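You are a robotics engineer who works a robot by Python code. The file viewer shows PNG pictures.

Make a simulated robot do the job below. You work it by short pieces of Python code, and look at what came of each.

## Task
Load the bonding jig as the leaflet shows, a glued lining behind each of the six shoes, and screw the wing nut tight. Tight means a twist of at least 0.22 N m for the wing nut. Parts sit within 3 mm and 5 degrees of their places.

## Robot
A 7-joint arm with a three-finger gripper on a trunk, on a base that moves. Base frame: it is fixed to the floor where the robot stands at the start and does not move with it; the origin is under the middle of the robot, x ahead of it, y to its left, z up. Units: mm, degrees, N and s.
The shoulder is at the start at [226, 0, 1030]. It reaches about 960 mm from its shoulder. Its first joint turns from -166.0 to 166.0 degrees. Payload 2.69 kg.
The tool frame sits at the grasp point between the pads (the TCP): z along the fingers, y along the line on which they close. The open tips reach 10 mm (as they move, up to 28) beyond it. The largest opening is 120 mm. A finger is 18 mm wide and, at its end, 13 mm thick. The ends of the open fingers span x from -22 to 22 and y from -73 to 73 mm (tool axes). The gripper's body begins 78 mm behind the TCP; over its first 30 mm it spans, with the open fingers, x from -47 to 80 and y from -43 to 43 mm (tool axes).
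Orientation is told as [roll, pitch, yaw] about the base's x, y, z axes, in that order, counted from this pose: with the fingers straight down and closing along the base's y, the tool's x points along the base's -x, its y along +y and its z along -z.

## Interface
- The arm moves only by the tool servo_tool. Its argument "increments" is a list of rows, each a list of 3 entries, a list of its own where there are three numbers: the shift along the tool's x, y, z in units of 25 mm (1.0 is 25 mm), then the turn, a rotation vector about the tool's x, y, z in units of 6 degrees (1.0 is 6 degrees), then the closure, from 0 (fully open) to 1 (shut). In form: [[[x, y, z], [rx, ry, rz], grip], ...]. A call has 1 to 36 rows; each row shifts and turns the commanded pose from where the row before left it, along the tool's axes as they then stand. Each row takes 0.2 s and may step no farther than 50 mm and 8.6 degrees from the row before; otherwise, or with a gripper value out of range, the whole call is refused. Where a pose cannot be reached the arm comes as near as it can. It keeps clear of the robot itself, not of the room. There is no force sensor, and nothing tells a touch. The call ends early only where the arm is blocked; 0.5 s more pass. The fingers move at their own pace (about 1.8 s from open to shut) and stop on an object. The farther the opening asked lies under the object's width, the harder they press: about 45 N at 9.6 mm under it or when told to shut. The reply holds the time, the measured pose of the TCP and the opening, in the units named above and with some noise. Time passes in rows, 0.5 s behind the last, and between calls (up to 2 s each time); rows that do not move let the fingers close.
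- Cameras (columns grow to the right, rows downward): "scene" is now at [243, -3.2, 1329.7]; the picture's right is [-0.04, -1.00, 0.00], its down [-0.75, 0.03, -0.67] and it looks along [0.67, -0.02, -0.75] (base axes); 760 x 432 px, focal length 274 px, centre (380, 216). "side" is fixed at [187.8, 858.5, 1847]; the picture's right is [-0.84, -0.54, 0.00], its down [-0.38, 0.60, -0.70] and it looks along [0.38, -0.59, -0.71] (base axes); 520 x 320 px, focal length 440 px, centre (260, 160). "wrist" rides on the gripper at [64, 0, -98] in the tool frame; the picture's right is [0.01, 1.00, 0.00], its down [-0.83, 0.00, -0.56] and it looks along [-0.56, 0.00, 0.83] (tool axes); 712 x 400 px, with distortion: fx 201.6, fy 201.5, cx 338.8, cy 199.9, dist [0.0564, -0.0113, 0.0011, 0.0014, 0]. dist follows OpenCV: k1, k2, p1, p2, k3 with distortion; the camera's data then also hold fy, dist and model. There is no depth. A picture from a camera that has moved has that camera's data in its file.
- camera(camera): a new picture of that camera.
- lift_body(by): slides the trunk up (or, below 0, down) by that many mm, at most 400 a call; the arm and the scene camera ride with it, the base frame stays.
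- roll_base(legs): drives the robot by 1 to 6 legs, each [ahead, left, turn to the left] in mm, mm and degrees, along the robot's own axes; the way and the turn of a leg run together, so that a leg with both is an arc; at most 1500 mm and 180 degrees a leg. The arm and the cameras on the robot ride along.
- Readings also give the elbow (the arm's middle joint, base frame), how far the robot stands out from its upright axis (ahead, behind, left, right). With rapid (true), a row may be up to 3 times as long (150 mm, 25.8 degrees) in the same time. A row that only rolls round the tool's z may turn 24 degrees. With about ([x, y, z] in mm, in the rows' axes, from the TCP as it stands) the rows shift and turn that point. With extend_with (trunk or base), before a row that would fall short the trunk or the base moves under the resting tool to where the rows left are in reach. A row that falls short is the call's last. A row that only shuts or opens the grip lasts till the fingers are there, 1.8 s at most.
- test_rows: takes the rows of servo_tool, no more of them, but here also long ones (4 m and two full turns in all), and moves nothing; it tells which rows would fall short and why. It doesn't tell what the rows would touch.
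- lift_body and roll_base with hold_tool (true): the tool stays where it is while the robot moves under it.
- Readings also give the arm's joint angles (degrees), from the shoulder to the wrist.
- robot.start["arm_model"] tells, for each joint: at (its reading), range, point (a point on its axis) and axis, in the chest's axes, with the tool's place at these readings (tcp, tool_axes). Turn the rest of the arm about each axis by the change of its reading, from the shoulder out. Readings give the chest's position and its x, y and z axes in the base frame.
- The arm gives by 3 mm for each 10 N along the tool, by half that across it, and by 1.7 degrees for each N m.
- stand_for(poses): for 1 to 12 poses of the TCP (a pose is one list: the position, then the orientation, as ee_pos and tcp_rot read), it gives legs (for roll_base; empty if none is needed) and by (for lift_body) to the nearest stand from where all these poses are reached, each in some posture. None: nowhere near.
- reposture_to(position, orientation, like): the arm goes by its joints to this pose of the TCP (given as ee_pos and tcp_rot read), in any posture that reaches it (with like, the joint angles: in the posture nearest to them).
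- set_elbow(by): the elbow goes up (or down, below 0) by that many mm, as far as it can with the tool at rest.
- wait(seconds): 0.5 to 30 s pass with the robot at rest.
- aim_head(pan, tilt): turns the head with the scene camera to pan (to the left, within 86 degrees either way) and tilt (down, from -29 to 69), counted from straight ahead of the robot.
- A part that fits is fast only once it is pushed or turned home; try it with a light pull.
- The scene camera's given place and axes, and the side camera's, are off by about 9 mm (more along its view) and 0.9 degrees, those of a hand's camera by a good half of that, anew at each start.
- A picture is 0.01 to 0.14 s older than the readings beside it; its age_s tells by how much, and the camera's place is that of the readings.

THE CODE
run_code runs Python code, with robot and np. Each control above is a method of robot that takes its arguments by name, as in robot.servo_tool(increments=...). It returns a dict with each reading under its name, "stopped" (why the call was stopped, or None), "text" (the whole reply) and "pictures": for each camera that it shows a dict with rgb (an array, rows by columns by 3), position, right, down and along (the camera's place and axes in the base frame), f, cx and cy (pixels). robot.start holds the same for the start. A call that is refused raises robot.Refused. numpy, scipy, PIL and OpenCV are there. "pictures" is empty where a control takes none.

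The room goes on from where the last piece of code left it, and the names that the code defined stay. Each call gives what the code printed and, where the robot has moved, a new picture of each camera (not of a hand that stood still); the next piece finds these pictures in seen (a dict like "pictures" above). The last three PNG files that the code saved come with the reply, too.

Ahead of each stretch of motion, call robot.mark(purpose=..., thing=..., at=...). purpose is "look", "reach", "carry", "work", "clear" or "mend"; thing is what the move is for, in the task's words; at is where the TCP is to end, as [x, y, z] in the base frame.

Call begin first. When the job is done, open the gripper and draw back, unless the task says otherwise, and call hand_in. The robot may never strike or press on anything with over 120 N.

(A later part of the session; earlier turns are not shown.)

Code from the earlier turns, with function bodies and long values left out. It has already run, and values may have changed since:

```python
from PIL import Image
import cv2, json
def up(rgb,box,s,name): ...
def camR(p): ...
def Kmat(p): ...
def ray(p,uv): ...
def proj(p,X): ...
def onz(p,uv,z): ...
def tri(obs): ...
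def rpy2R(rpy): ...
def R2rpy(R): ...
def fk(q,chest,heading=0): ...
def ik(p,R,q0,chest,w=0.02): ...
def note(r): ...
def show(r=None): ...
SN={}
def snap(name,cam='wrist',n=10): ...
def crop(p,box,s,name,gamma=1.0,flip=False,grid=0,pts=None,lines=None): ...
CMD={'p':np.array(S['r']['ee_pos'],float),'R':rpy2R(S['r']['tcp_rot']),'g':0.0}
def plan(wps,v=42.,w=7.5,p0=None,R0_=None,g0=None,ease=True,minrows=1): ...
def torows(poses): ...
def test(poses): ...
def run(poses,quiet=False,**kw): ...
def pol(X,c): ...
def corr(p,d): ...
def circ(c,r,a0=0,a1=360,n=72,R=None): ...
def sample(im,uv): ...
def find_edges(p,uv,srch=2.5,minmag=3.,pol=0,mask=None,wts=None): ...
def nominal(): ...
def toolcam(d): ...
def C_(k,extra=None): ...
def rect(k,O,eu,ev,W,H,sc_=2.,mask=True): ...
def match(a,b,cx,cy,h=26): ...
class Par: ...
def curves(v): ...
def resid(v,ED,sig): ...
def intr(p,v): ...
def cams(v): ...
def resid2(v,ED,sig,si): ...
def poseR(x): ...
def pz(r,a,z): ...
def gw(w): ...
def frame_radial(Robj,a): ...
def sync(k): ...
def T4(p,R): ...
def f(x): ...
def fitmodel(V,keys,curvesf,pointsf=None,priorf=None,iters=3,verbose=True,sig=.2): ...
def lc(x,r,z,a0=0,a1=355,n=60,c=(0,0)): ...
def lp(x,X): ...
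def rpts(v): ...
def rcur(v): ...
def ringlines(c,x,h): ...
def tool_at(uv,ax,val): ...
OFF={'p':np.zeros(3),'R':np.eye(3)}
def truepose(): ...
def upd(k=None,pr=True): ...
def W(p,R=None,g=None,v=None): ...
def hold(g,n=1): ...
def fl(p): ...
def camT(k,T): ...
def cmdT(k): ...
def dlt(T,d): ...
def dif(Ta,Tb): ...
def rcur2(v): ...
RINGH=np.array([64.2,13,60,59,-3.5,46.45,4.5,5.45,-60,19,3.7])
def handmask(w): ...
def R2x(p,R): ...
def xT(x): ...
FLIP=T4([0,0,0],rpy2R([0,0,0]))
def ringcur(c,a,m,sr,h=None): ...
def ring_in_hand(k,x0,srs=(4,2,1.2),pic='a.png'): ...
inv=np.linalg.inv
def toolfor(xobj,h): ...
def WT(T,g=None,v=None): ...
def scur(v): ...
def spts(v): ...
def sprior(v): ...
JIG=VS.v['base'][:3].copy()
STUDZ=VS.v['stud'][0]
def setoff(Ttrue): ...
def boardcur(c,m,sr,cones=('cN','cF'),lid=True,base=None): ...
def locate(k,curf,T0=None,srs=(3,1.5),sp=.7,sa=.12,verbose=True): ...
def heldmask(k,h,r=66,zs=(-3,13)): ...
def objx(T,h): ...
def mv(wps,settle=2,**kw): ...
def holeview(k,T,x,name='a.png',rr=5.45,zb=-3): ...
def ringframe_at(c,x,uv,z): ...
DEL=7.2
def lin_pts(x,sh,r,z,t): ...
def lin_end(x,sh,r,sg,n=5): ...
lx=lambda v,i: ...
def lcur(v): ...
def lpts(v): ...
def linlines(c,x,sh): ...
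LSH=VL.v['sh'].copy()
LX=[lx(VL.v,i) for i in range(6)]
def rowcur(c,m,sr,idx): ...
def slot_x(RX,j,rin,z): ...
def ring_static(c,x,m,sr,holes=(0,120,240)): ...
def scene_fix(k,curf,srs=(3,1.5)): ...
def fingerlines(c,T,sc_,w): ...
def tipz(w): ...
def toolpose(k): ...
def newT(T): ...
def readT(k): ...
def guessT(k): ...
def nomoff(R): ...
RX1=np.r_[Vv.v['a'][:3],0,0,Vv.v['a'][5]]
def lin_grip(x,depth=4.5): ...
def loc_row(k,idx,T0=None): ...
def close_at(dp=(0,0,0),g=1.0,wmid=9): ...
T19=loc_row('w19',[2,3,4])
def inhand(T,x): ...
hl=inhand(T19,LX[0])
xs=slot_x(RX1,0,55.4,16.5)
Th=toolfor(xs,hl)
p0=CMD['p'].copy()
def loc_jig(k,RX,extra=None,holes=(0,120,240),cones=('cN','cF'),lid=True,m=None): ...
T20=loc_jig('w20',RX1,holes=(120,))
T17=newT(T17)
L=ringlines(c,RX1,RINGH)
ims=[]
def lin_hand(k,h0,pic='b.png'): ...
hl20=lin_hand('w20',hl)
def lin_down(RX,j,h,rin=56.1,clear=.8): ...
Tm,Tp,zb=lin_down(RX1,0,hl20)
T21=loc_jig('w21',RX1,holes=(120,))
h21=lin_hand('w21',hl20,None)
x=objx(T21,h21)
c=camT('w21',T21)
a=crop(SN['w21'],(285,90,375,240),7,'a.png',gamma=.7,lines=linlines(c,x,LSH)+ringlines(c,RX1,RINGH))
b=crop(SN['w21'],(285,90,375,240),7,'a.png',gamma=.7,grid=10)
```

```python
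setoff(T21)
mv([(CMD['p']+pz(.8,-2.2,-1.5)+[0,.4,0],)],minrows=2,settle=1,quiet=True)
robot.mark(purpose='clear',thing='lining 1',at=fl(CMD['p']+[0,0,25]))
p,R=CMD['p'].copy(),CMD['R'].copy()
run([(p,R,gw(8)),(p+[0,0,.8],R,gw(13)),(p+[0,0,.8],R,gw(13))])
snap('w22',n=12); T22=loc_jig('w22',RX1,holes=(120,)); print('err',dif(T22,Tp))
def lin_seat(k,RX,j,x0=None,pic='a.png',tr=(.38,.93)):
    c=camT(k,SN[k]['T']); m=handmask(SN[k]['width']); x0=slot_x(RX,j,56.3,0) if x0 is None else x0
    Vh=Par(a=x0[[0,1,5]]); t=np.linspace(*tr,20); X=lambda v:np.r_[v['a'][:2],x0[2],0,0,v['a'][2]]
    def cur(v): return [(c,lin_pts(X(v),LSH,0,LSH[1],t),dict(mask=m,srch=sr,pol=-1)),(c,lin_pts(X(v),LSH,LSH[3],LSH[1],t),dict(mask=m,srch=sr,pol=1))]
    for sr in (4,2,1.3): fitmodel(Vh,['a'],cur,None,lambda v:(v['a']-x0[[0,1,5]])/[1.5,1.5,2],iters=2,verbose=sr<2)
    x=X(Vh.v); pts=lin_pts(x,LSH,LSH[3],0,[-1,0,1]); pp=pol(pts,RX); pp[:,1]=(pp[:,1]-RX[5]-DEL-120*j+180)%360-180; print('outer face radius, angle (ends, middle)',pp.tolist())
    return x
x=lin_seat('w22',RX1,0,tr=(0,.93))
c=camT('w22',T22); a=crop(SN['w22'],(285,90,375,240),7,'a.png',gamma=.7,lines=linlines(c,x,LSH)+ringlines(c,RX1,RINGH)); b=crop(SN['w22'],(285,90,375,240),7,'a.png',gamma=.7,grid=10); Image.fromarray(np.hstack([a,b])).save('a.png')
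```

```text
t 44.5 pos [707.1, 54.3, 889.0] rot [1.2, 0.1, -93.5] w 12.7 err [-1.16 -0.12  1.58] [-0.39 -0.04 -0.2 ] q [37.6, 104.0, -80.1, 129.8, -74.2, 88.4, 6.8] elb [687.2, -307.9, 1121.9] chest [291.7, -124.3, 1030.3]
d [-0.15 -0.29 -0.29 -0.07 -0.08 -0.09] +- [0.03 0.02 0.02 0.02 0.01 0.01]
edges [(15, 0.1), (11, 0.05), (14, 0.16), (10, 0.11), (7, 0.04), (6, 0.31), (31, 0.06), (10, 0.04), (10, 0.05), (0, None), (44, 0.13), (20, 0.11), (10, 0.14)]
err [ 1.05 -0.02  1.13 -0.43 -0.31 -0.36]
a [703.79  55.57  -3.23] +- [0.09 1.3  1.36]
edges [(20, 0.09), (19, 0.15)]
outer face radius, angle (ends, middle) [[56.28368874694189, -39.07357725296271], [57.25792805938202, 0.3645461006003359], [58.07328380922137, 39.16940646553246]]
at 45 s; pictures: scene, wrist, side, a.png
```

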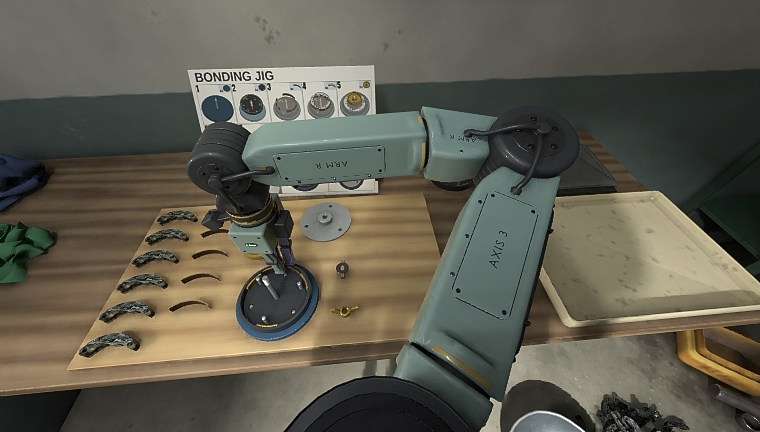

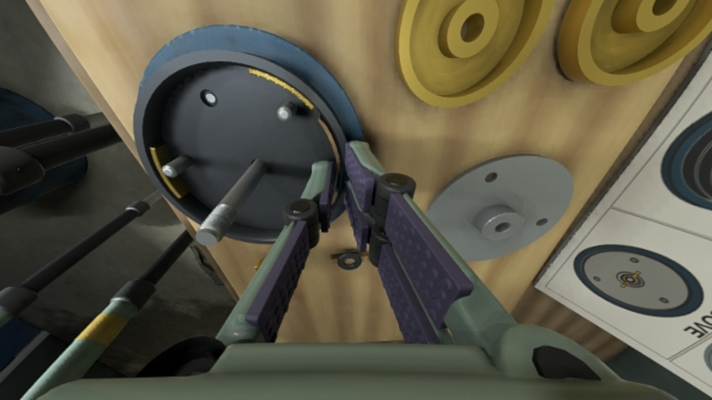

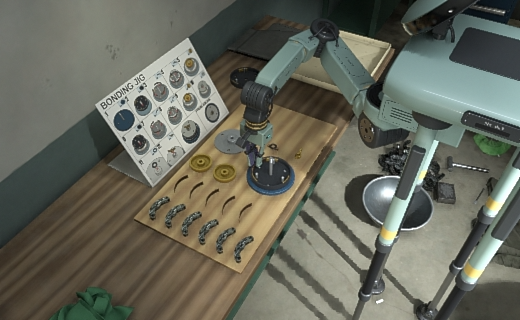

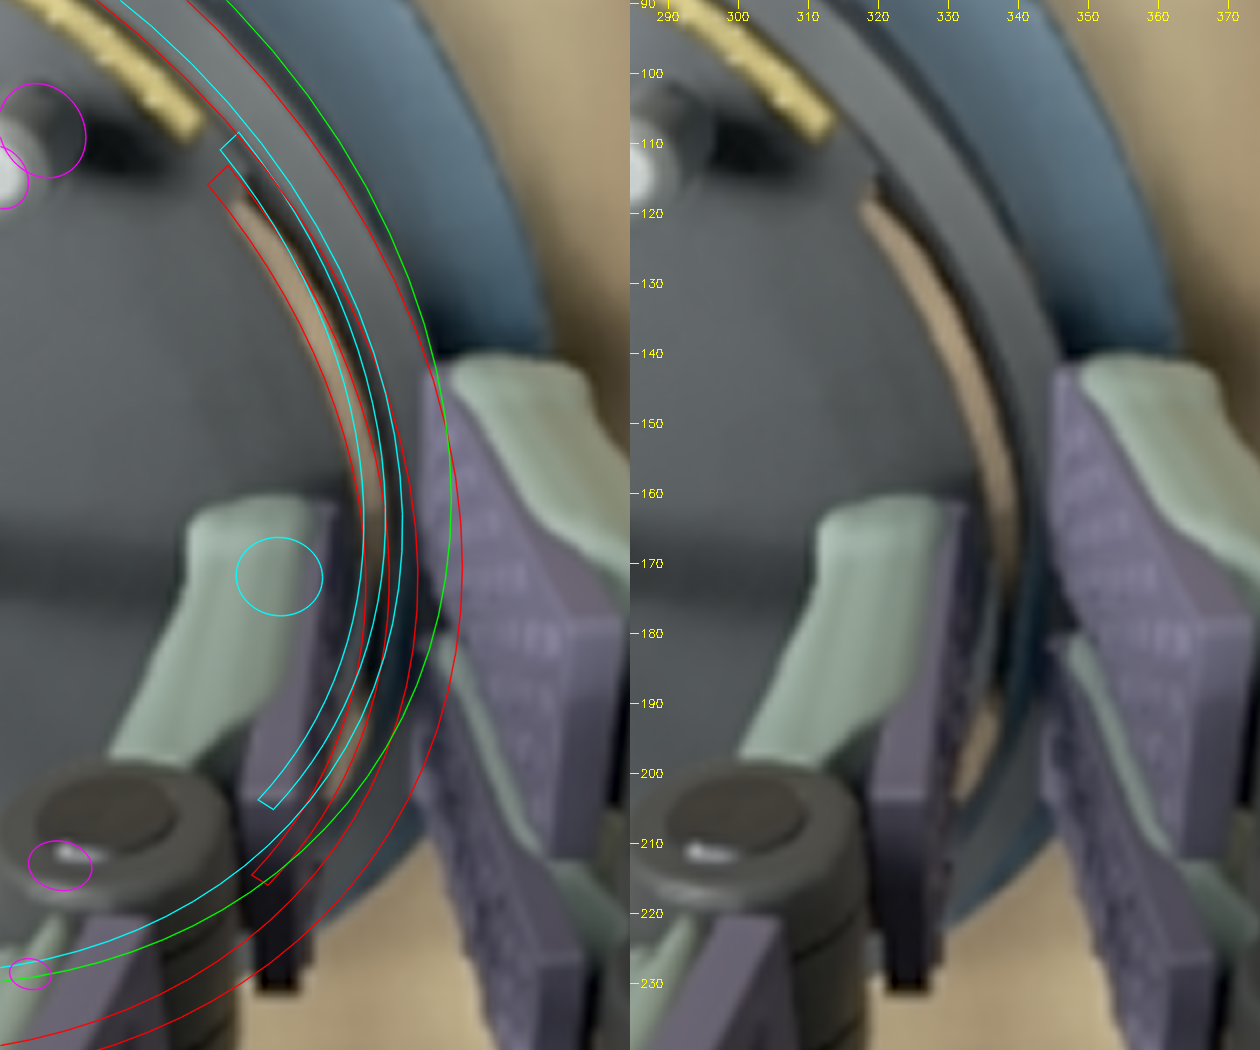

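```python
snap('s22','scene',n=16)
def scene_ring(k,RX): return scene_fix(k,lambda c,sr:[(c,lc(RX,64.2,13,-100,-45,20),dict(srch=sr)),(c,circ(JIG,75,-90,-40,20),dict(srch=sr)),(c,lc(RX,64.2,13,65,110,20),dict(srch=sr)),(c,circ([*JIG[:2],STUDZ],4.35,0,350,10),dict(srch=1.))]+boardcur(c,None,sr,cones=()))
cs=scene_ring('s22',RX1)
a=crop(SN['s22'],(248,250,310,290),16,'a.png',gamma=.7,lines=linlines(cs,slot_x(RX1,0,55.3,0),LSH)); b=crop(SN['s22'],(248,250,310,290),16,'a.png',gamma=.7); Image.fromarray(np.vstack([a,b])).save('a.png')
for z in (14,16,18.5): print(z,ringframe_at(camT('w22',T22),RX1,[(317.3,119.3),(319.7,117)],z).tolist())
print('stop end',ringframe_at(camT('w22',T22),RX1,[(312,110.3),(314.5,107.3)],10).tolist())
```

```text
d [-0.95  3.81  1.2   0.32  0.19  0.12] +- [0.81 1.1  0.67 0.08 0.07 0.1 ]
edges [(20, 0.15), (20, 0.1), (20, 0.07), (10, 0.14), (50, 0.09), (10, 0.25), (10, 0.12), (10, 0.1)]
14 [[55.985740081829, 43.918110465575715], [57.83486909457771, 44.00351917123576]]
16 [[56.372497016920505, 44.16523786048413], [58.19119435429907, 44.240988404625455]]
18.5 [[56.857395369829256, 44.46941184039832], [58.63798737972943, 44.53375984612619]]
stop end [[56.21665484498867, 48.9532767458903], [58.374296213603586, 49.04956343260045]]
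at 45 s; pictures: a.png
```

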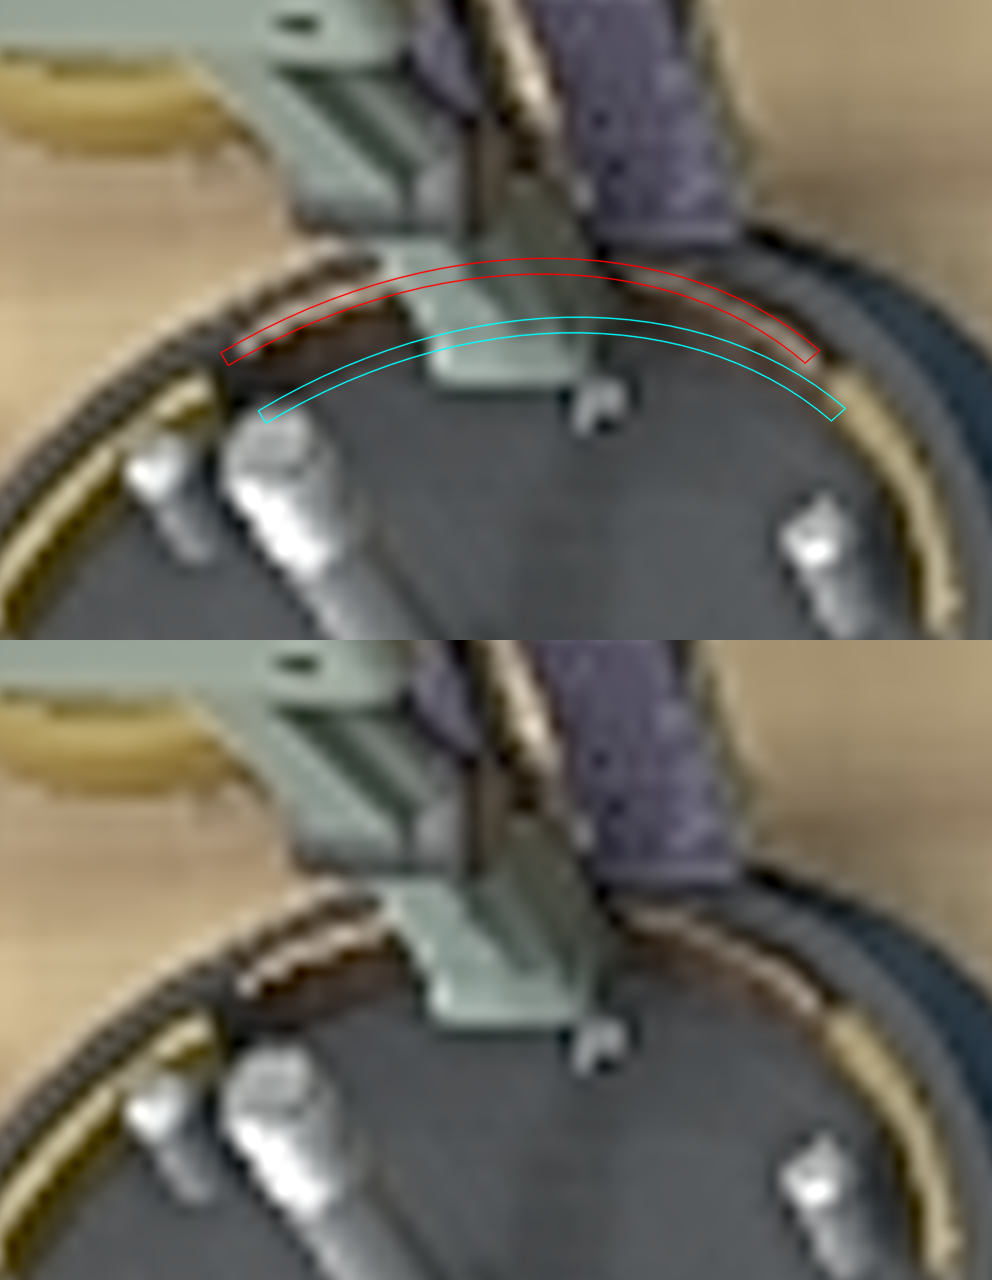

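```python
for x in LX: x[:2]-=pz(.6,x[5]+90,0)[:2]*0   # row fit kept; the end offset is taken from the in-hand picture
def orbit(a0,a1,r,z,yaw0,yaw1,g=None,step=20):
    n=max(1,int(np.ceil(abs(a1-a0)/step))); return [W(np.r_[JIG[:2],0]+pz(r,a,z),[0,0,y],g) for a,y in zip(np.linspace(a0,a1,n+1),np.linspace(yaw0,yaw1,n+1))]
OFFS={}
def reach_lining(i,via,key,idx):
    Tg=lin_grip(LX[i],4.3); nomoff(Tg[:3,:3]); OFF['p']=np.array([-.6,.6,2.8])
    robot.mark(purpose='reach',thing='lining %d'%(i+1),at=fl(Tg[:3,3]))
    mv(via()+[W(Tg[:3,3]+[0,-8,30],Tg[:3,:3],gw(15)),W(Tg[:3,3]+[0,0,15],Tg[:3,:3],gw(15),22),WT(Tg,gw(15),9)],v=36,w=8.3)
    snap(key,n=10); T=loc_row(key,idx); e=dif(T,Tg); print('err',e,'T-cmd',dif(T,cmdT(key))); setoff(T)
    c=camT(key,T); crop(SN[key],(200,90,480,240),4,'a.png',gamma=.8,lines=sum([linlines(c,LX[j],LSH) for j in range(i,6)],[])); return Tg,T,e
p0=CMD['p'].copy()
Tg,T23,e=reach_lining(1,lambda:[(p0+[0,0,22],None,gw(15),18),W([700,125,912],[0,0,-90])],'w23',[3,4,5])
```

```text
t 47.2 pos [651.0, 216.9, 867.2] rot [0.1, 0.3, -86.8] w 15.4 err [ 0.3  -0.57  0.48] [0.33 0.17 0.17] q [7.5, 105.2, -87.8, 117.8, -75.7, 84.6, 17.0] elb [742.0, -136.1, 1126.5] chest [291.0, -124.5, 1030.0]
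d [-0.81 -0.72 -0.48  0.35 -0.05 -0.02] +- [0.1  0.09 0.16 0.02 0.03 0.02]
edges [(5, 0.19), (0, None), (0, None), (23, 0.07), (20, 0.1), (14, 0.1), (22, 0.05), (22, 0.04), (5, 0.16), (22, 0.07), (22, 0.05), (5, 0.1), (16, 0.06), (9, 0.11), (5, 0.36)]
err [-0.46 -0.6  -0.02  0.52 -0.01  0.13] T-cmd [-1.06  0.    2.78  0.55  0.24  0.03]
at 47 s; pictures: scene, wrist, side, a.png
```

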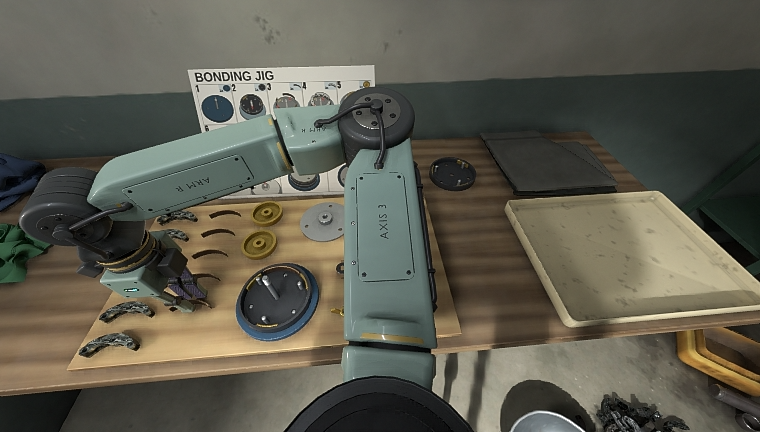

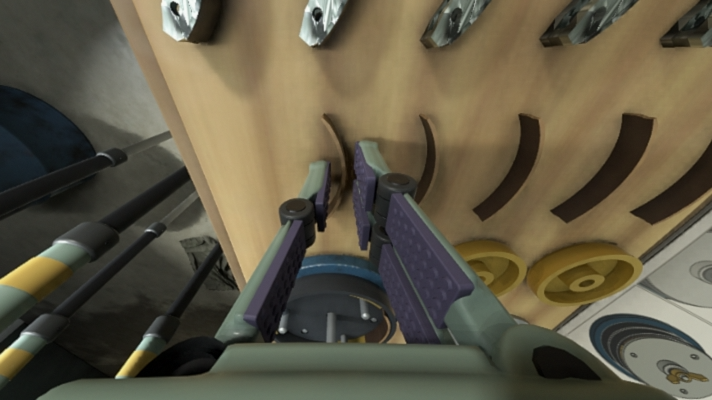

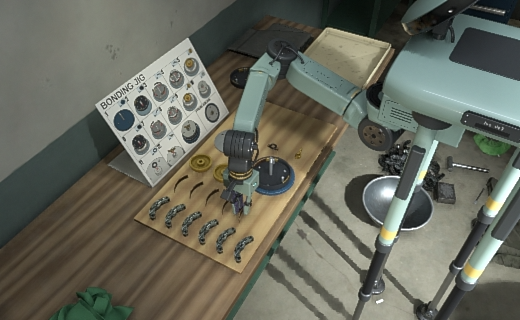

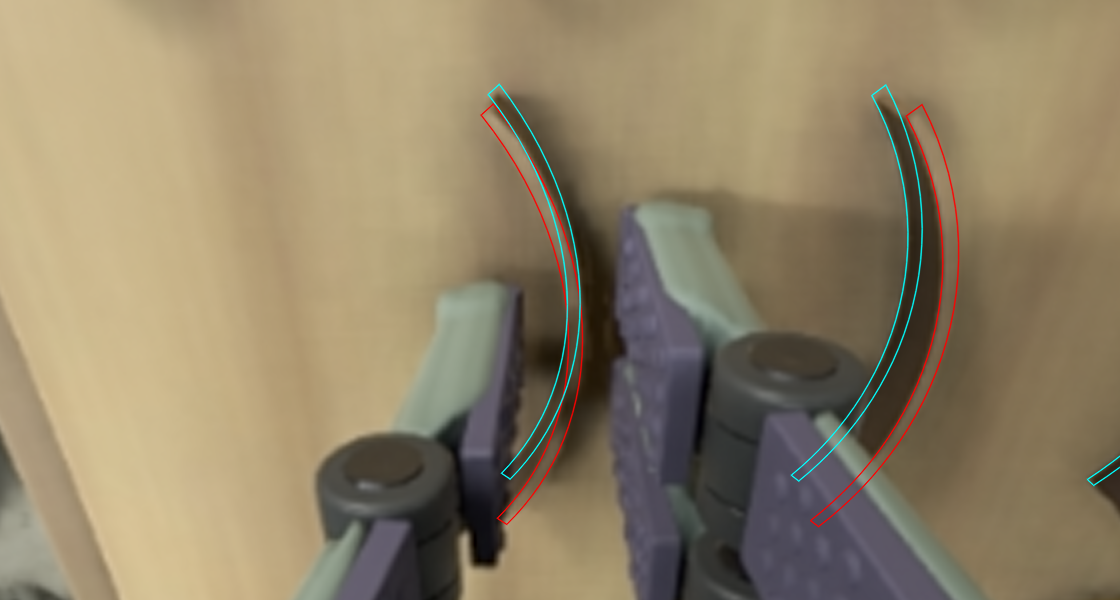

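```python
def grip_lining(i,T,dp):
    r=close_at(dp); assert 1.8<r['width']<4.5, 'missed'
    h=inhand(dlt(T,np.r_[dp,0,0,0]),LX[i]); h[0]+=.6; h[1]=-1.2; h[3:]=[0,0,90.5]; print('in hand',h); return h
def hover_lining(RX,j,h,via,key,name,holes=(0,120,240),cones=('cN','cF'),off=None):
    Th=toolfor(slot_x(RX,j,55.2,17),h); print(Th[:3,3],R2rpy(Th[:3,:3]))
    robot.mark(purpose='carry',thing=name,at=fl(Th[:3,3]-[0,0,13]))
    p0=CMD['p'].copy(); nomoff(Th[:3,:3])
    if off is not None: OFF['p']=np.array(off,float)
    ps=plan([(p0+[0,0,22],None,1.0,16)]+via()+[W(Th[:3,3]+[0,0,9],Th[:3,:3]),WT(Th,None,9)],v=34,w=8.3); test(ps); run(ps+[ps[-1]]*2)
    snap(key,n=14); return Th
hl=grip_lining(1,T23,[.4,0,0])
Th=hover_lining(RX1,1,hl,lambda:[W([646,195,912],[0,0,-68]),W([630,135,914],[0,0,5])],'w24','lining 2')
crop(SN['w24'],(140,20,420,250),5,'a.png',gamma=.65,grid=10);
```

```text
t 48.8 pos [651.0, 216.9, 867.3] rot [0.1, 0.4, -86.8] w 2.6 err [-0.1  -0.57  0.58] [0.43 0.17 0.17] q [7.5, 105.2, -87.8, 117.8, -75.7, 84.6, 17.0] elb [742.0, -136.1, 1126.5] chest [290.9, -124.5, 1030.0]
in hand [  0.34  -1.2  -36.9    0.     0.    90.5 ]
[622.14 106.99 903.55] [ 0.    0.   27.32]
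19 rows: every row is in reach
t 53.1 pos [624.4, 107.2, 899.8] rot [-0.3, 0.0, 27.4] w 2.6 err [-1.34 -0.77 -0.85] [-0.24  0.11 -0.02] q [22.8, 95.9, -73.0, 134.2, -73.8, 98.1, -94.0] elb [737.4, -233.0, 1076.4] chest [291.9, -123.8, 1029.2]
at 53 s; pictures: scene, wrist, side, a.png
```

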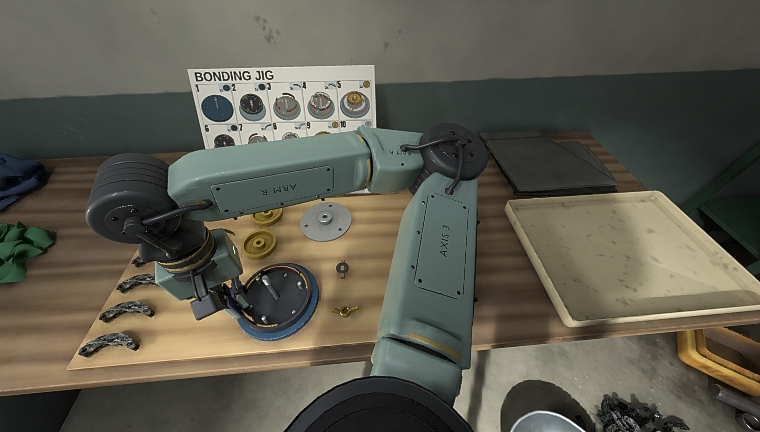

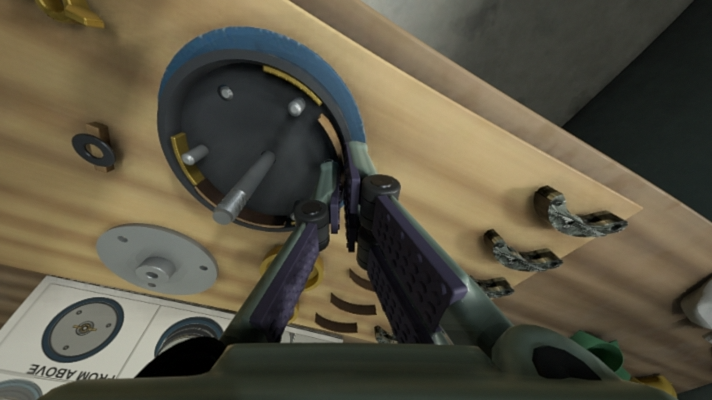

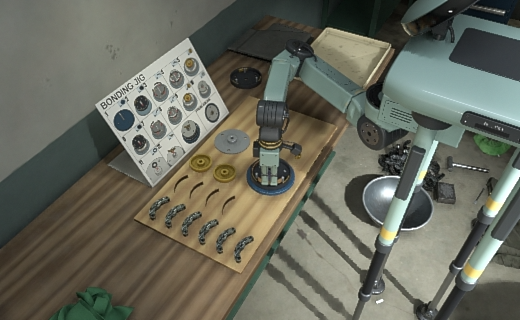

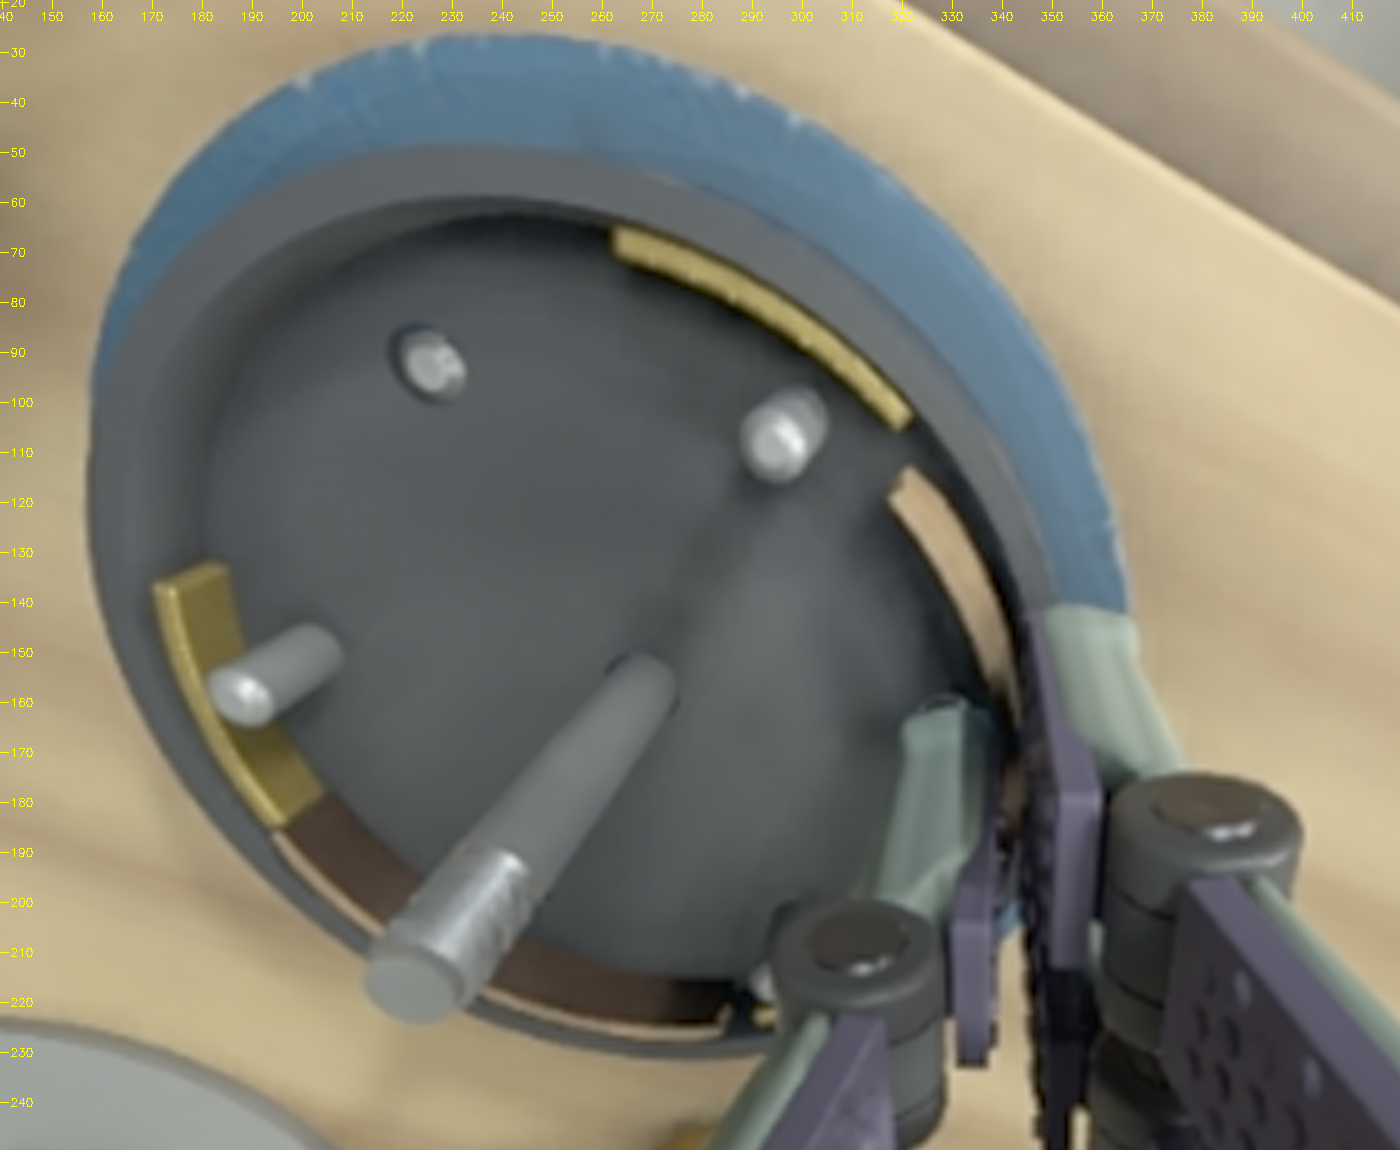

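```python
def ring_static(c,x,m,sr,holes=(0,120,240)):
    h=RINGH; kw=dict(mask=m,srch=sr,minmag=1.5); cp=poseR(x).T@(c['position']-x[:3]); a=np.degrees(np.arctan2(-cp[1],-cp[0])); k2=dict(mask=m,srch=min(sr,2),minmag=1.5)
    o=[(c,lc(x,h[0],h[1],a-120,a+120,70),kw),(c,lc(x,h[2],h[1],a+140,a+250,30),k2)]+[(c,lc(x,h[6],0,n=14,c=pz(h[5],an,0)[:2]),k2) for an in holes]
    return o
def studcur(c,m,sr):
    cp=c['position']; a=np.degrees(np.arctan2(JIG[1]-cp[1],JIG[0]-cp[0])); return [(c,circ([*STUDXY,STUDZ],4.35,a-80,a+80,10),dict(mask=m,srch=sr))]
STUDXY=JIG[:2].copy()
def studmask(k):
    c=camT(k,guessT(k)); m=np.zeros((400,712),np.uint8)
    cv2.fillConvexPoly(m,cv2.convexHull(np.round(proj(c,np.vstack([circ([*JIG[:2],z],6.8) for z in (850,922)]))).astype(np.int32)),1); return m>0
def loc_jig(k,RX,holes=(0,120,240),cones=('cN','cF'),lid=True,m=None,T0=None,srs=(4,2.5,1.4),extra=None):
    m0=handmask(SN[k]['width']); 
    if m is not None: m0=m0|m
    mm=m0|studmask(k)
    return locate(k,lambda c,sr:boardcur(c,mm,sr,cones=cones,lid=lid)+ring_static(c,RX,mm,sr,holes)+studcur(c,m0,sr)+(extra(c,mm,sr) if extra else []),T0=guessT(k) if T0 is None else T0,srs=srs)
def lin_hand(k,h0):
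    c=camT(k,FLIP); m=handmask(SN[k]['width']); Vh=Par(a=h0); t=np.linspace(.38,.93,16)
    def cur(v): return [(c,lin_pts(v['a'],LSH,0,LSH[1],t),dict(mask=m,srch=sr,pol=-1,minmag=6)),(c,lin_pts(v['a'],LSH,LSH[3],0,t[4:]),dict(mask=m,srch=sr,wts=[.7,0,-.4],minmag=3))]
    for sr in (2.5,1.3): fitmodel(Vh,['a'],cur,None,lambda v:(v['a']-h0)/[.3,.2,.3,.8,.6,1.5],iters=2,verbose=sr<2)
    return Vh.v['a']
def jigview(k,RX,L,name='a.png',box=(140,20,420,250),s=5): 
    c=camT(k,SN[k]['T']); crop(SN[k],box,s,name,gamma=.65,lines=L(c)+ringlines(c,RX,RINGH)[:2]+ringlines(c,RX,RINGH)[5:]+[(proj(c,circ([*STUDXY,STUDZ],4.35)),(255,0,0))])
LSH[2]=38.9
T24=loc_jig('w24',RX1,holes=(240,),cones=()); print('err',dif(T24,Th),'T-cmd',dif(T24,cmdT('w24')))
h24=lin_hand('w24',hl)
x1=lin_seat('w24',RX1,0,x0=slot_x(RX1,0,55.3,0),tr=(-.9,.9))
jigview('w24',RX1,lambda c:linlines(c,objx(T24,h24),LSH)+linlines(c,x1,LSH))
for z in (14,): print(ringframe_at(camT('w24',T24),RX1,[(194.3,186),(284.5,225.5)],z).tolist())
```

```text
d [ 0.45  0.17  0.02 -0.13 -0.21  0.07] +- [0.04 0.05 0.09 0.03 0.02 0.02]
edges [(50, 0.09), (10, 0.06), (10, 0.15), (10, 0.1), (38, 0.07), (22, 0.15), (8, 0.36), (10, 0.31)]
err [ 0.69  0.28 -0.11 -0.33 -0.22  0.06] T-cmd [-2.91 -0.69  2.79 -0.3   0.03 -0.04]
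a [  0.31  -0.98 -36.9    0.85   0.22  90.37] +- [0.3  0.16 0.3  0.43 0.58 0.47]
edges [(16, 0.03), (12, 0.08)]
a [704.16  55.42  -2.73] +- [0.08 1.2  1.25]
edges [(15, 0.14), (14, 0.1)]
outer face radius, angle (ends, middle) [[56.980880167423365, -38.37026110464194], [57.639549001497684, 0.24824482875374088], [57.980336732195475, 38.523775863908696]]
[[55.703243299459196, -34.752029730736616], [56.5405438622739, 44.63364981888185]]
at 53 s; pictures: a.png
```

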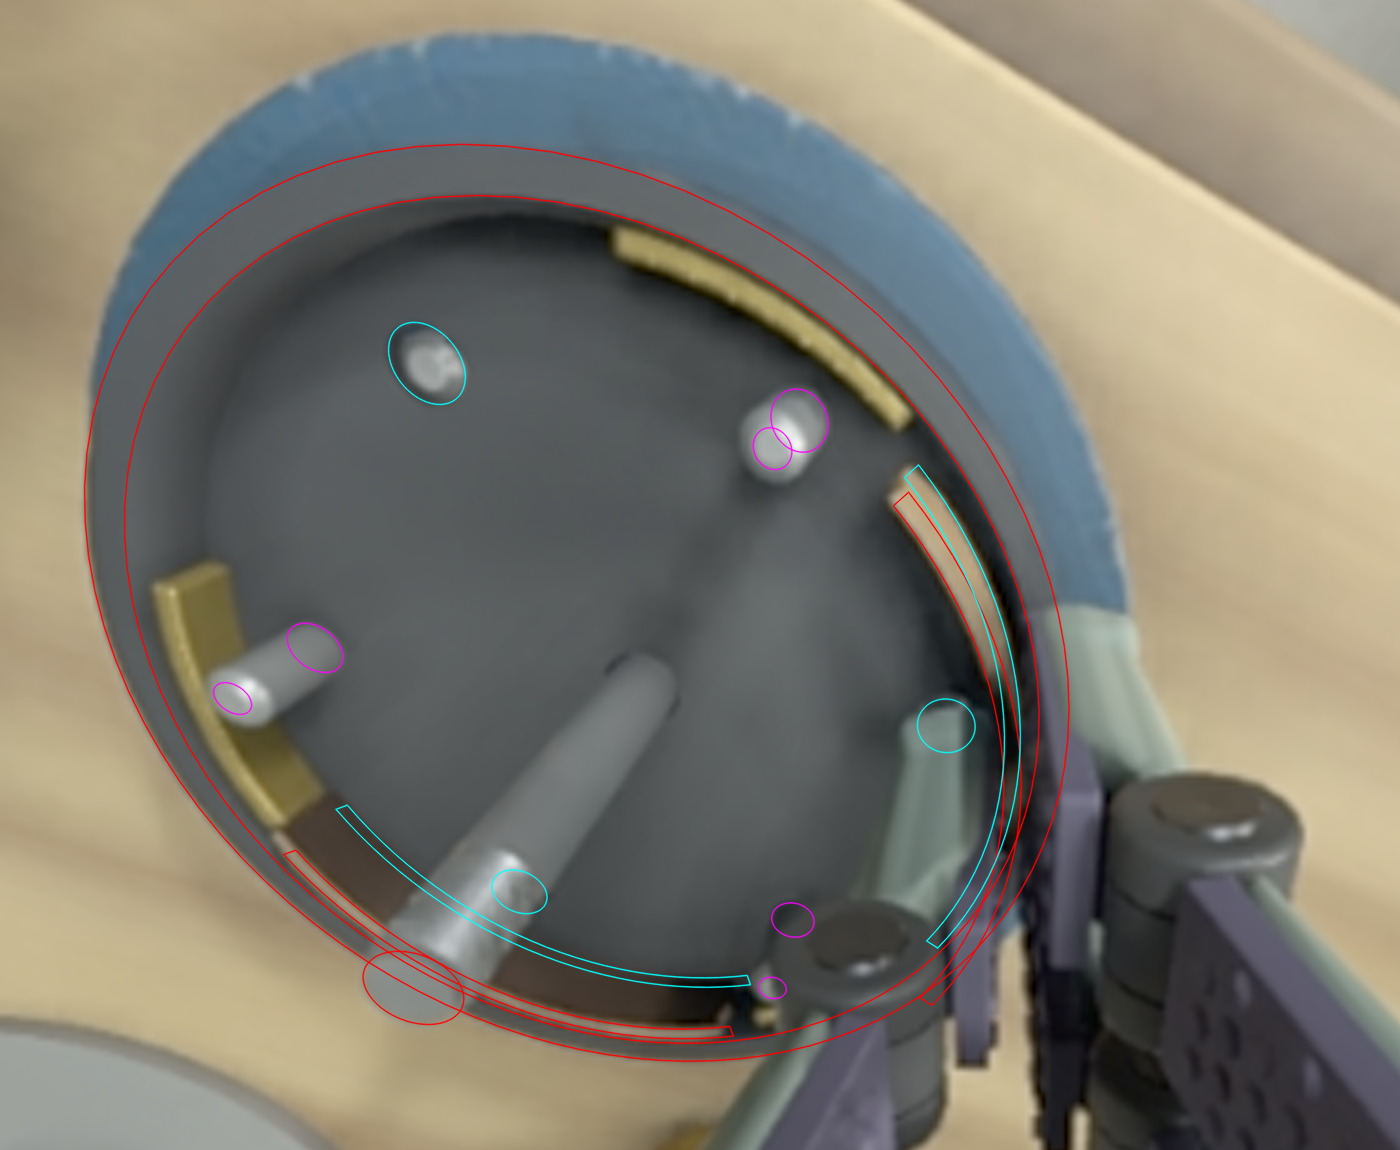

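```python
LSH[2]=39.5
def down_lining(RX,j,h,T,key,holes,cones=('cN','cF'),rin=55.9,lid=True):
    setoff(T); Tm,Tp,zb=lin_down(RX,j,h,rin=rin,clear=.3); mv([WT(Tm),WT(Tp)],v=5)
    snap(key,n=12); T=loc_jig(key,RX,holes=holes,cones=cones,lid=lid); e=dif(T,Tp); print('err',e); h2=lin_hand(key,h); x=objx(T,h2)
    pp=pol(lin_pts(x,LSH,LSH[3],0,[-1,0,1]),RX); pp[:,1]=(pp[:,1]-RX[5]-DEL-120*j+180)%360-180; print('outer face',pp.tolist(),'above floor',x[2]-RX[2],'tilt',x[3:5])
    jigview(key,RX,lambda c:linlines(c,x,LSH),box=(260,70,390,240),s=6); setoff(T); return T,Tp,e,h2
T25,Tp,e,h25=down_lining(RX1,1,h24,T24,'w25',(240,),cones=())
```

```text
t 54.6 pos [623.9, 107.8, 890.3] rot [-0.5, -0.4, 27.3] w 2.6 err [-0.56 -0.73  3.06] [ 0.09  0.03 -0.19] q [22.7, 95.4, -74.7, 135.1, -75.7, 97.3, -93.3] elb [733.1, -229.3, 1075.5] chest [291.7, -123.9, 1029.3]
d [-0.19 -0.22  0.39  0.06 -0.16 -0.02] +- [0.05 0.08 0.1  0.04 0.02 0.02]
edges [(46, 0.06), (10, 0.18), (10, 0.08), (10, 0.09), (38, 0.08), (20, 0.24), (8, 0.29), (10, 0.57)]
err [-0.17 -0.25  2.23  0.29 -0.07 -0.17]
a [  0.32  -1.   -36.9    0.66   0.11  90.52] +- [0.29 0.12 0.3  0.36 0.52 0.44]
edges [(16, 0.05), (6, 0.03)]
outer face [[57.724034999774474, -38.66750795770332], [58.07926430785409, 0.13302396102557168], [57.913242803515146, 38.86884383069531]] above floor 5.72039957803463 tilt [ 0.18 -0.26]
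at 55 s; pictures: scene, wrist, side, a.png
```

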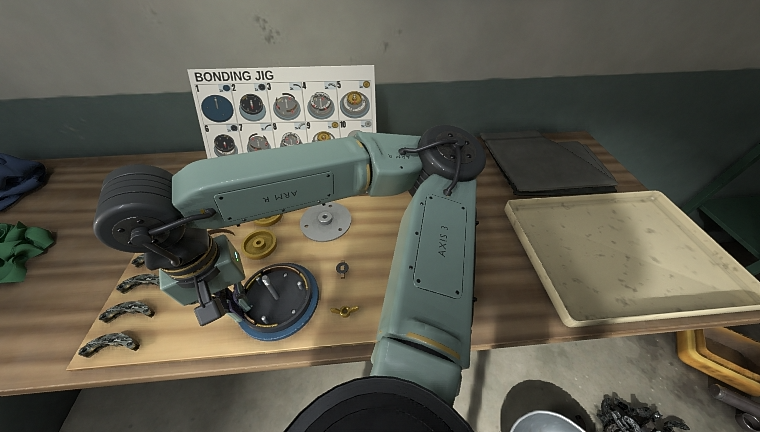

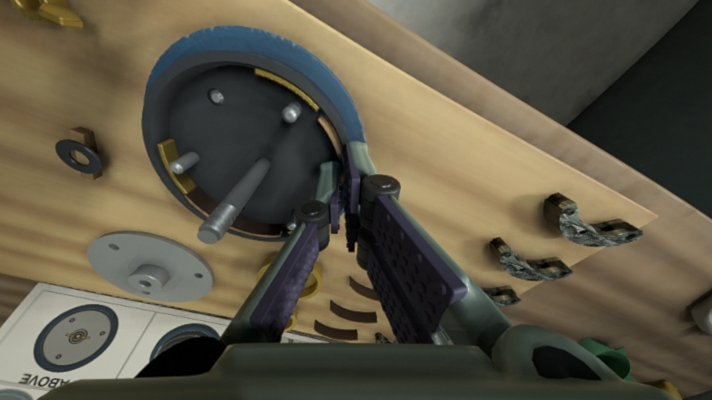

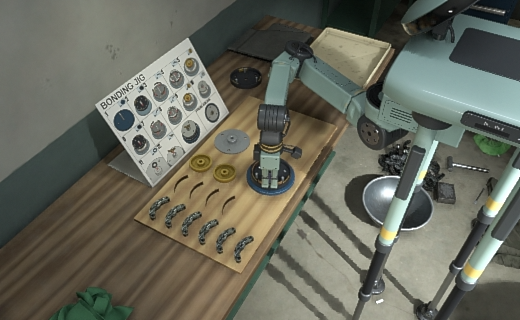

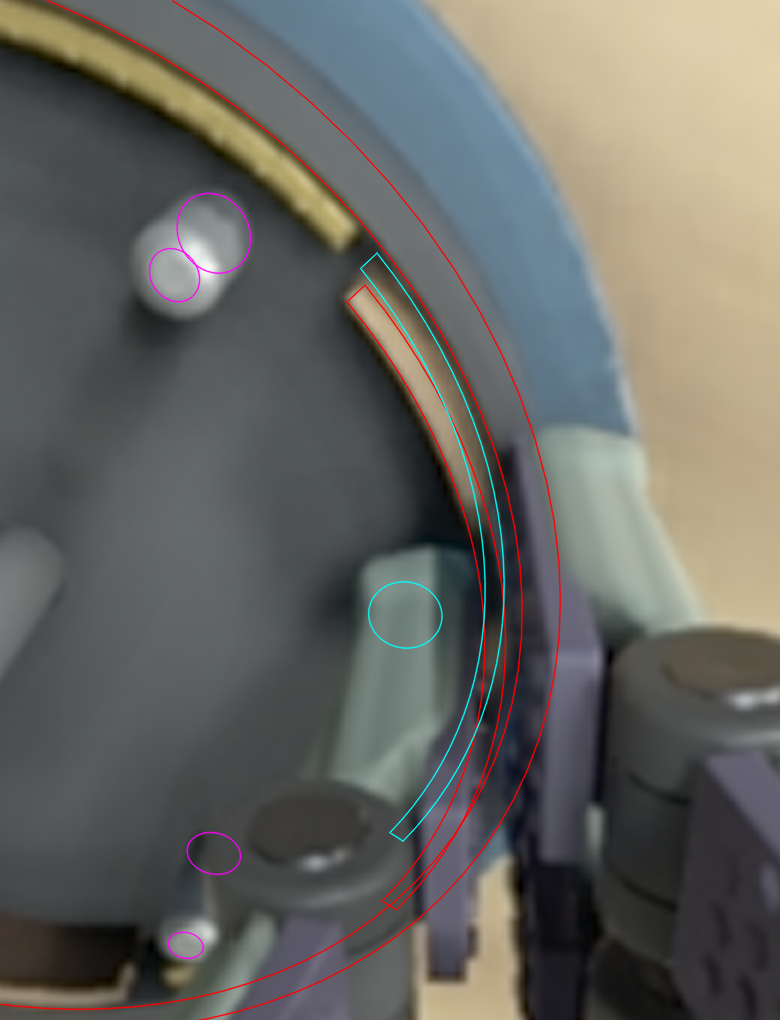

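```python
mv([(CMD['p']+[0,0,-2.0],)],minrows=2,settle=2)
snap('w26',n=10); T26=loc_jig('w26',RX1,holes=(240,),cones=()); print('moved',dif(T26,T25)); h26=lin_hand('w26',h25)
```

```text
t 55.5 pos [623.8, 107.8, 890.2] rot [-0.4, -0.4, 27.4] w 2.6 err [-0.66 -0.73  4.96] [ 0.18  0.07 -0.09] q [22.8, 95.4, -74.7, 135.0, -75.7, 97.3, -93.4] elb [732.3, -229.8, 1069.9] chest [291.6, -123.9, 1029.3]
d [-0.29 -0.04  0.4  -0.06 -0.05  0.01] +- [0.04 0.07 0.1  0.03 0.02 0.02]
edges [(47, 0.07), (10, 0.1), (10, 0.09), (10, 0.07), (39, 0.09), (23, 0.42), (8, 0.24), (10, 0.75)]
moved [-0.23  0.06  0.05  0.03  0.13  0.04]
a [  0.35  -1.04 -36.92   0.32  -0.69  90.96] +- [0.3  0.16 0.3  0.52 0.94 0.56]
edges [(16, 0.05), (9, 0.2)]
at 56 s; pictures: scene, wrist, side
```

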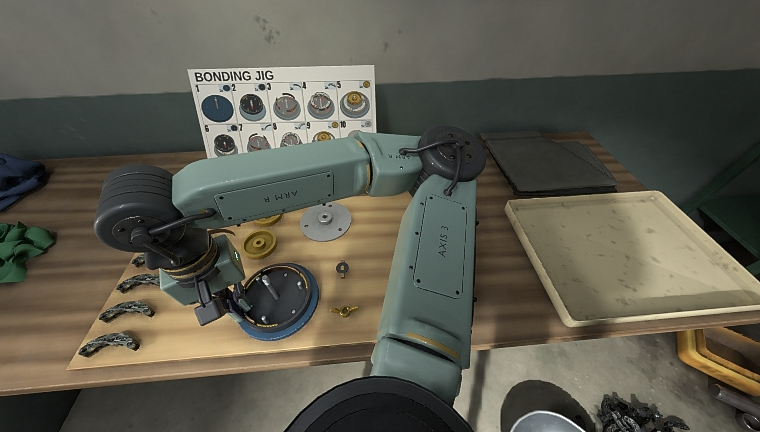

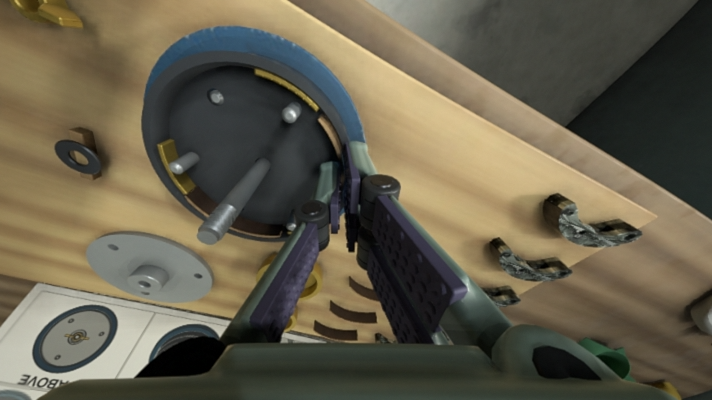

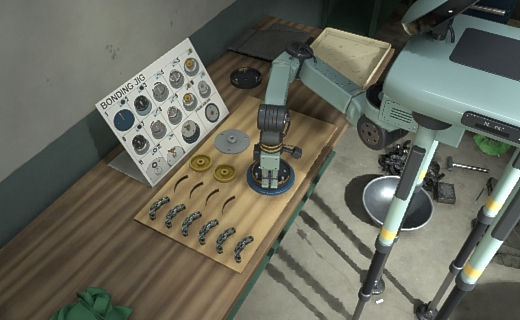

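```python
TIPC=29.6
mv([(CMD['p']+[0,0,4.3],)],minrows=2,settle=1,quiet=True)
def release_lining(RX,j,key,name,holes,cones=('cN','cF'),lid=True):
    robot.mark(purpose='clear',thing=name,at=fl(CMD['p']+[0,0,25]))
    p,R=CMD['p'].copy(),CMD['R'].copy()
    run([(p,R,gw(6.5)),(p+[0,0,1.2],R,gw(13)),(p+[0,0,1.2],R,gw(13))])
    snap(key,n=12); T=loc_jig(key,RX,holes=holes,cones=cones,lid=lid); x=lin_seat(key,RX,j,x0=slot_x(RX,j,55.6,0),tr=(0,.93))
    c=camT(key,T); a=crop(SN[key],(285,90,375,240),7,'a.png',gamma=.7,lines=linlines(c,x,LSH)[:1]+ringlines(c,RX,RINGH)[:2]); b=crop(SN[key],(285,90,375,240),7,'a.png',gamma=.7,grid=5); Image.fromarray(np.hstack([a,b])).save('a.png'); return T,x
OFF['p'][2]=2.8
T27,x2=release_lining(RX1,1,'w27','lining 2',(240,),cones=())
```

```text
t 57.2 pos [622.8, 108.2, 891.9] rot [-0.5, -0.5, 27.4] w 12.4 err [-1.66 -0.33  1.16] [ 0.13 -0.06 -0.09] q [22.8, 95.6, -74.4, 135.1, -75.4, 97.4, -93.3] elb [735.1, -232.3, 1075.1] chest [291.8, -123.8, 1029.2]
d [-0.02 -0.38 -1.   -0.04 -0.13  0.04] +- [0.04 0.06 0.08 0.04 0.02 0.02]
edges [(45, 0.08), (10, 0.14), (10, 0.08), (10, 0.08), (40, 0.05), (23, 0.16), (8, 0.28), (10, 0.52)]
a [622.55 106.86 118.17] +- [1.05 0.58 1.25]
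edges [(19, 0.15), (18, 0.27)]
outer face radius, angle (ends, middle) [[58.18105349629948, -38.53628659370597], [58.29005898388437, 0.03480672585516231], [57.78567573070948, 38.73957085926804]]
at 57 s; pictures: scene, wrist, side, a.png
```

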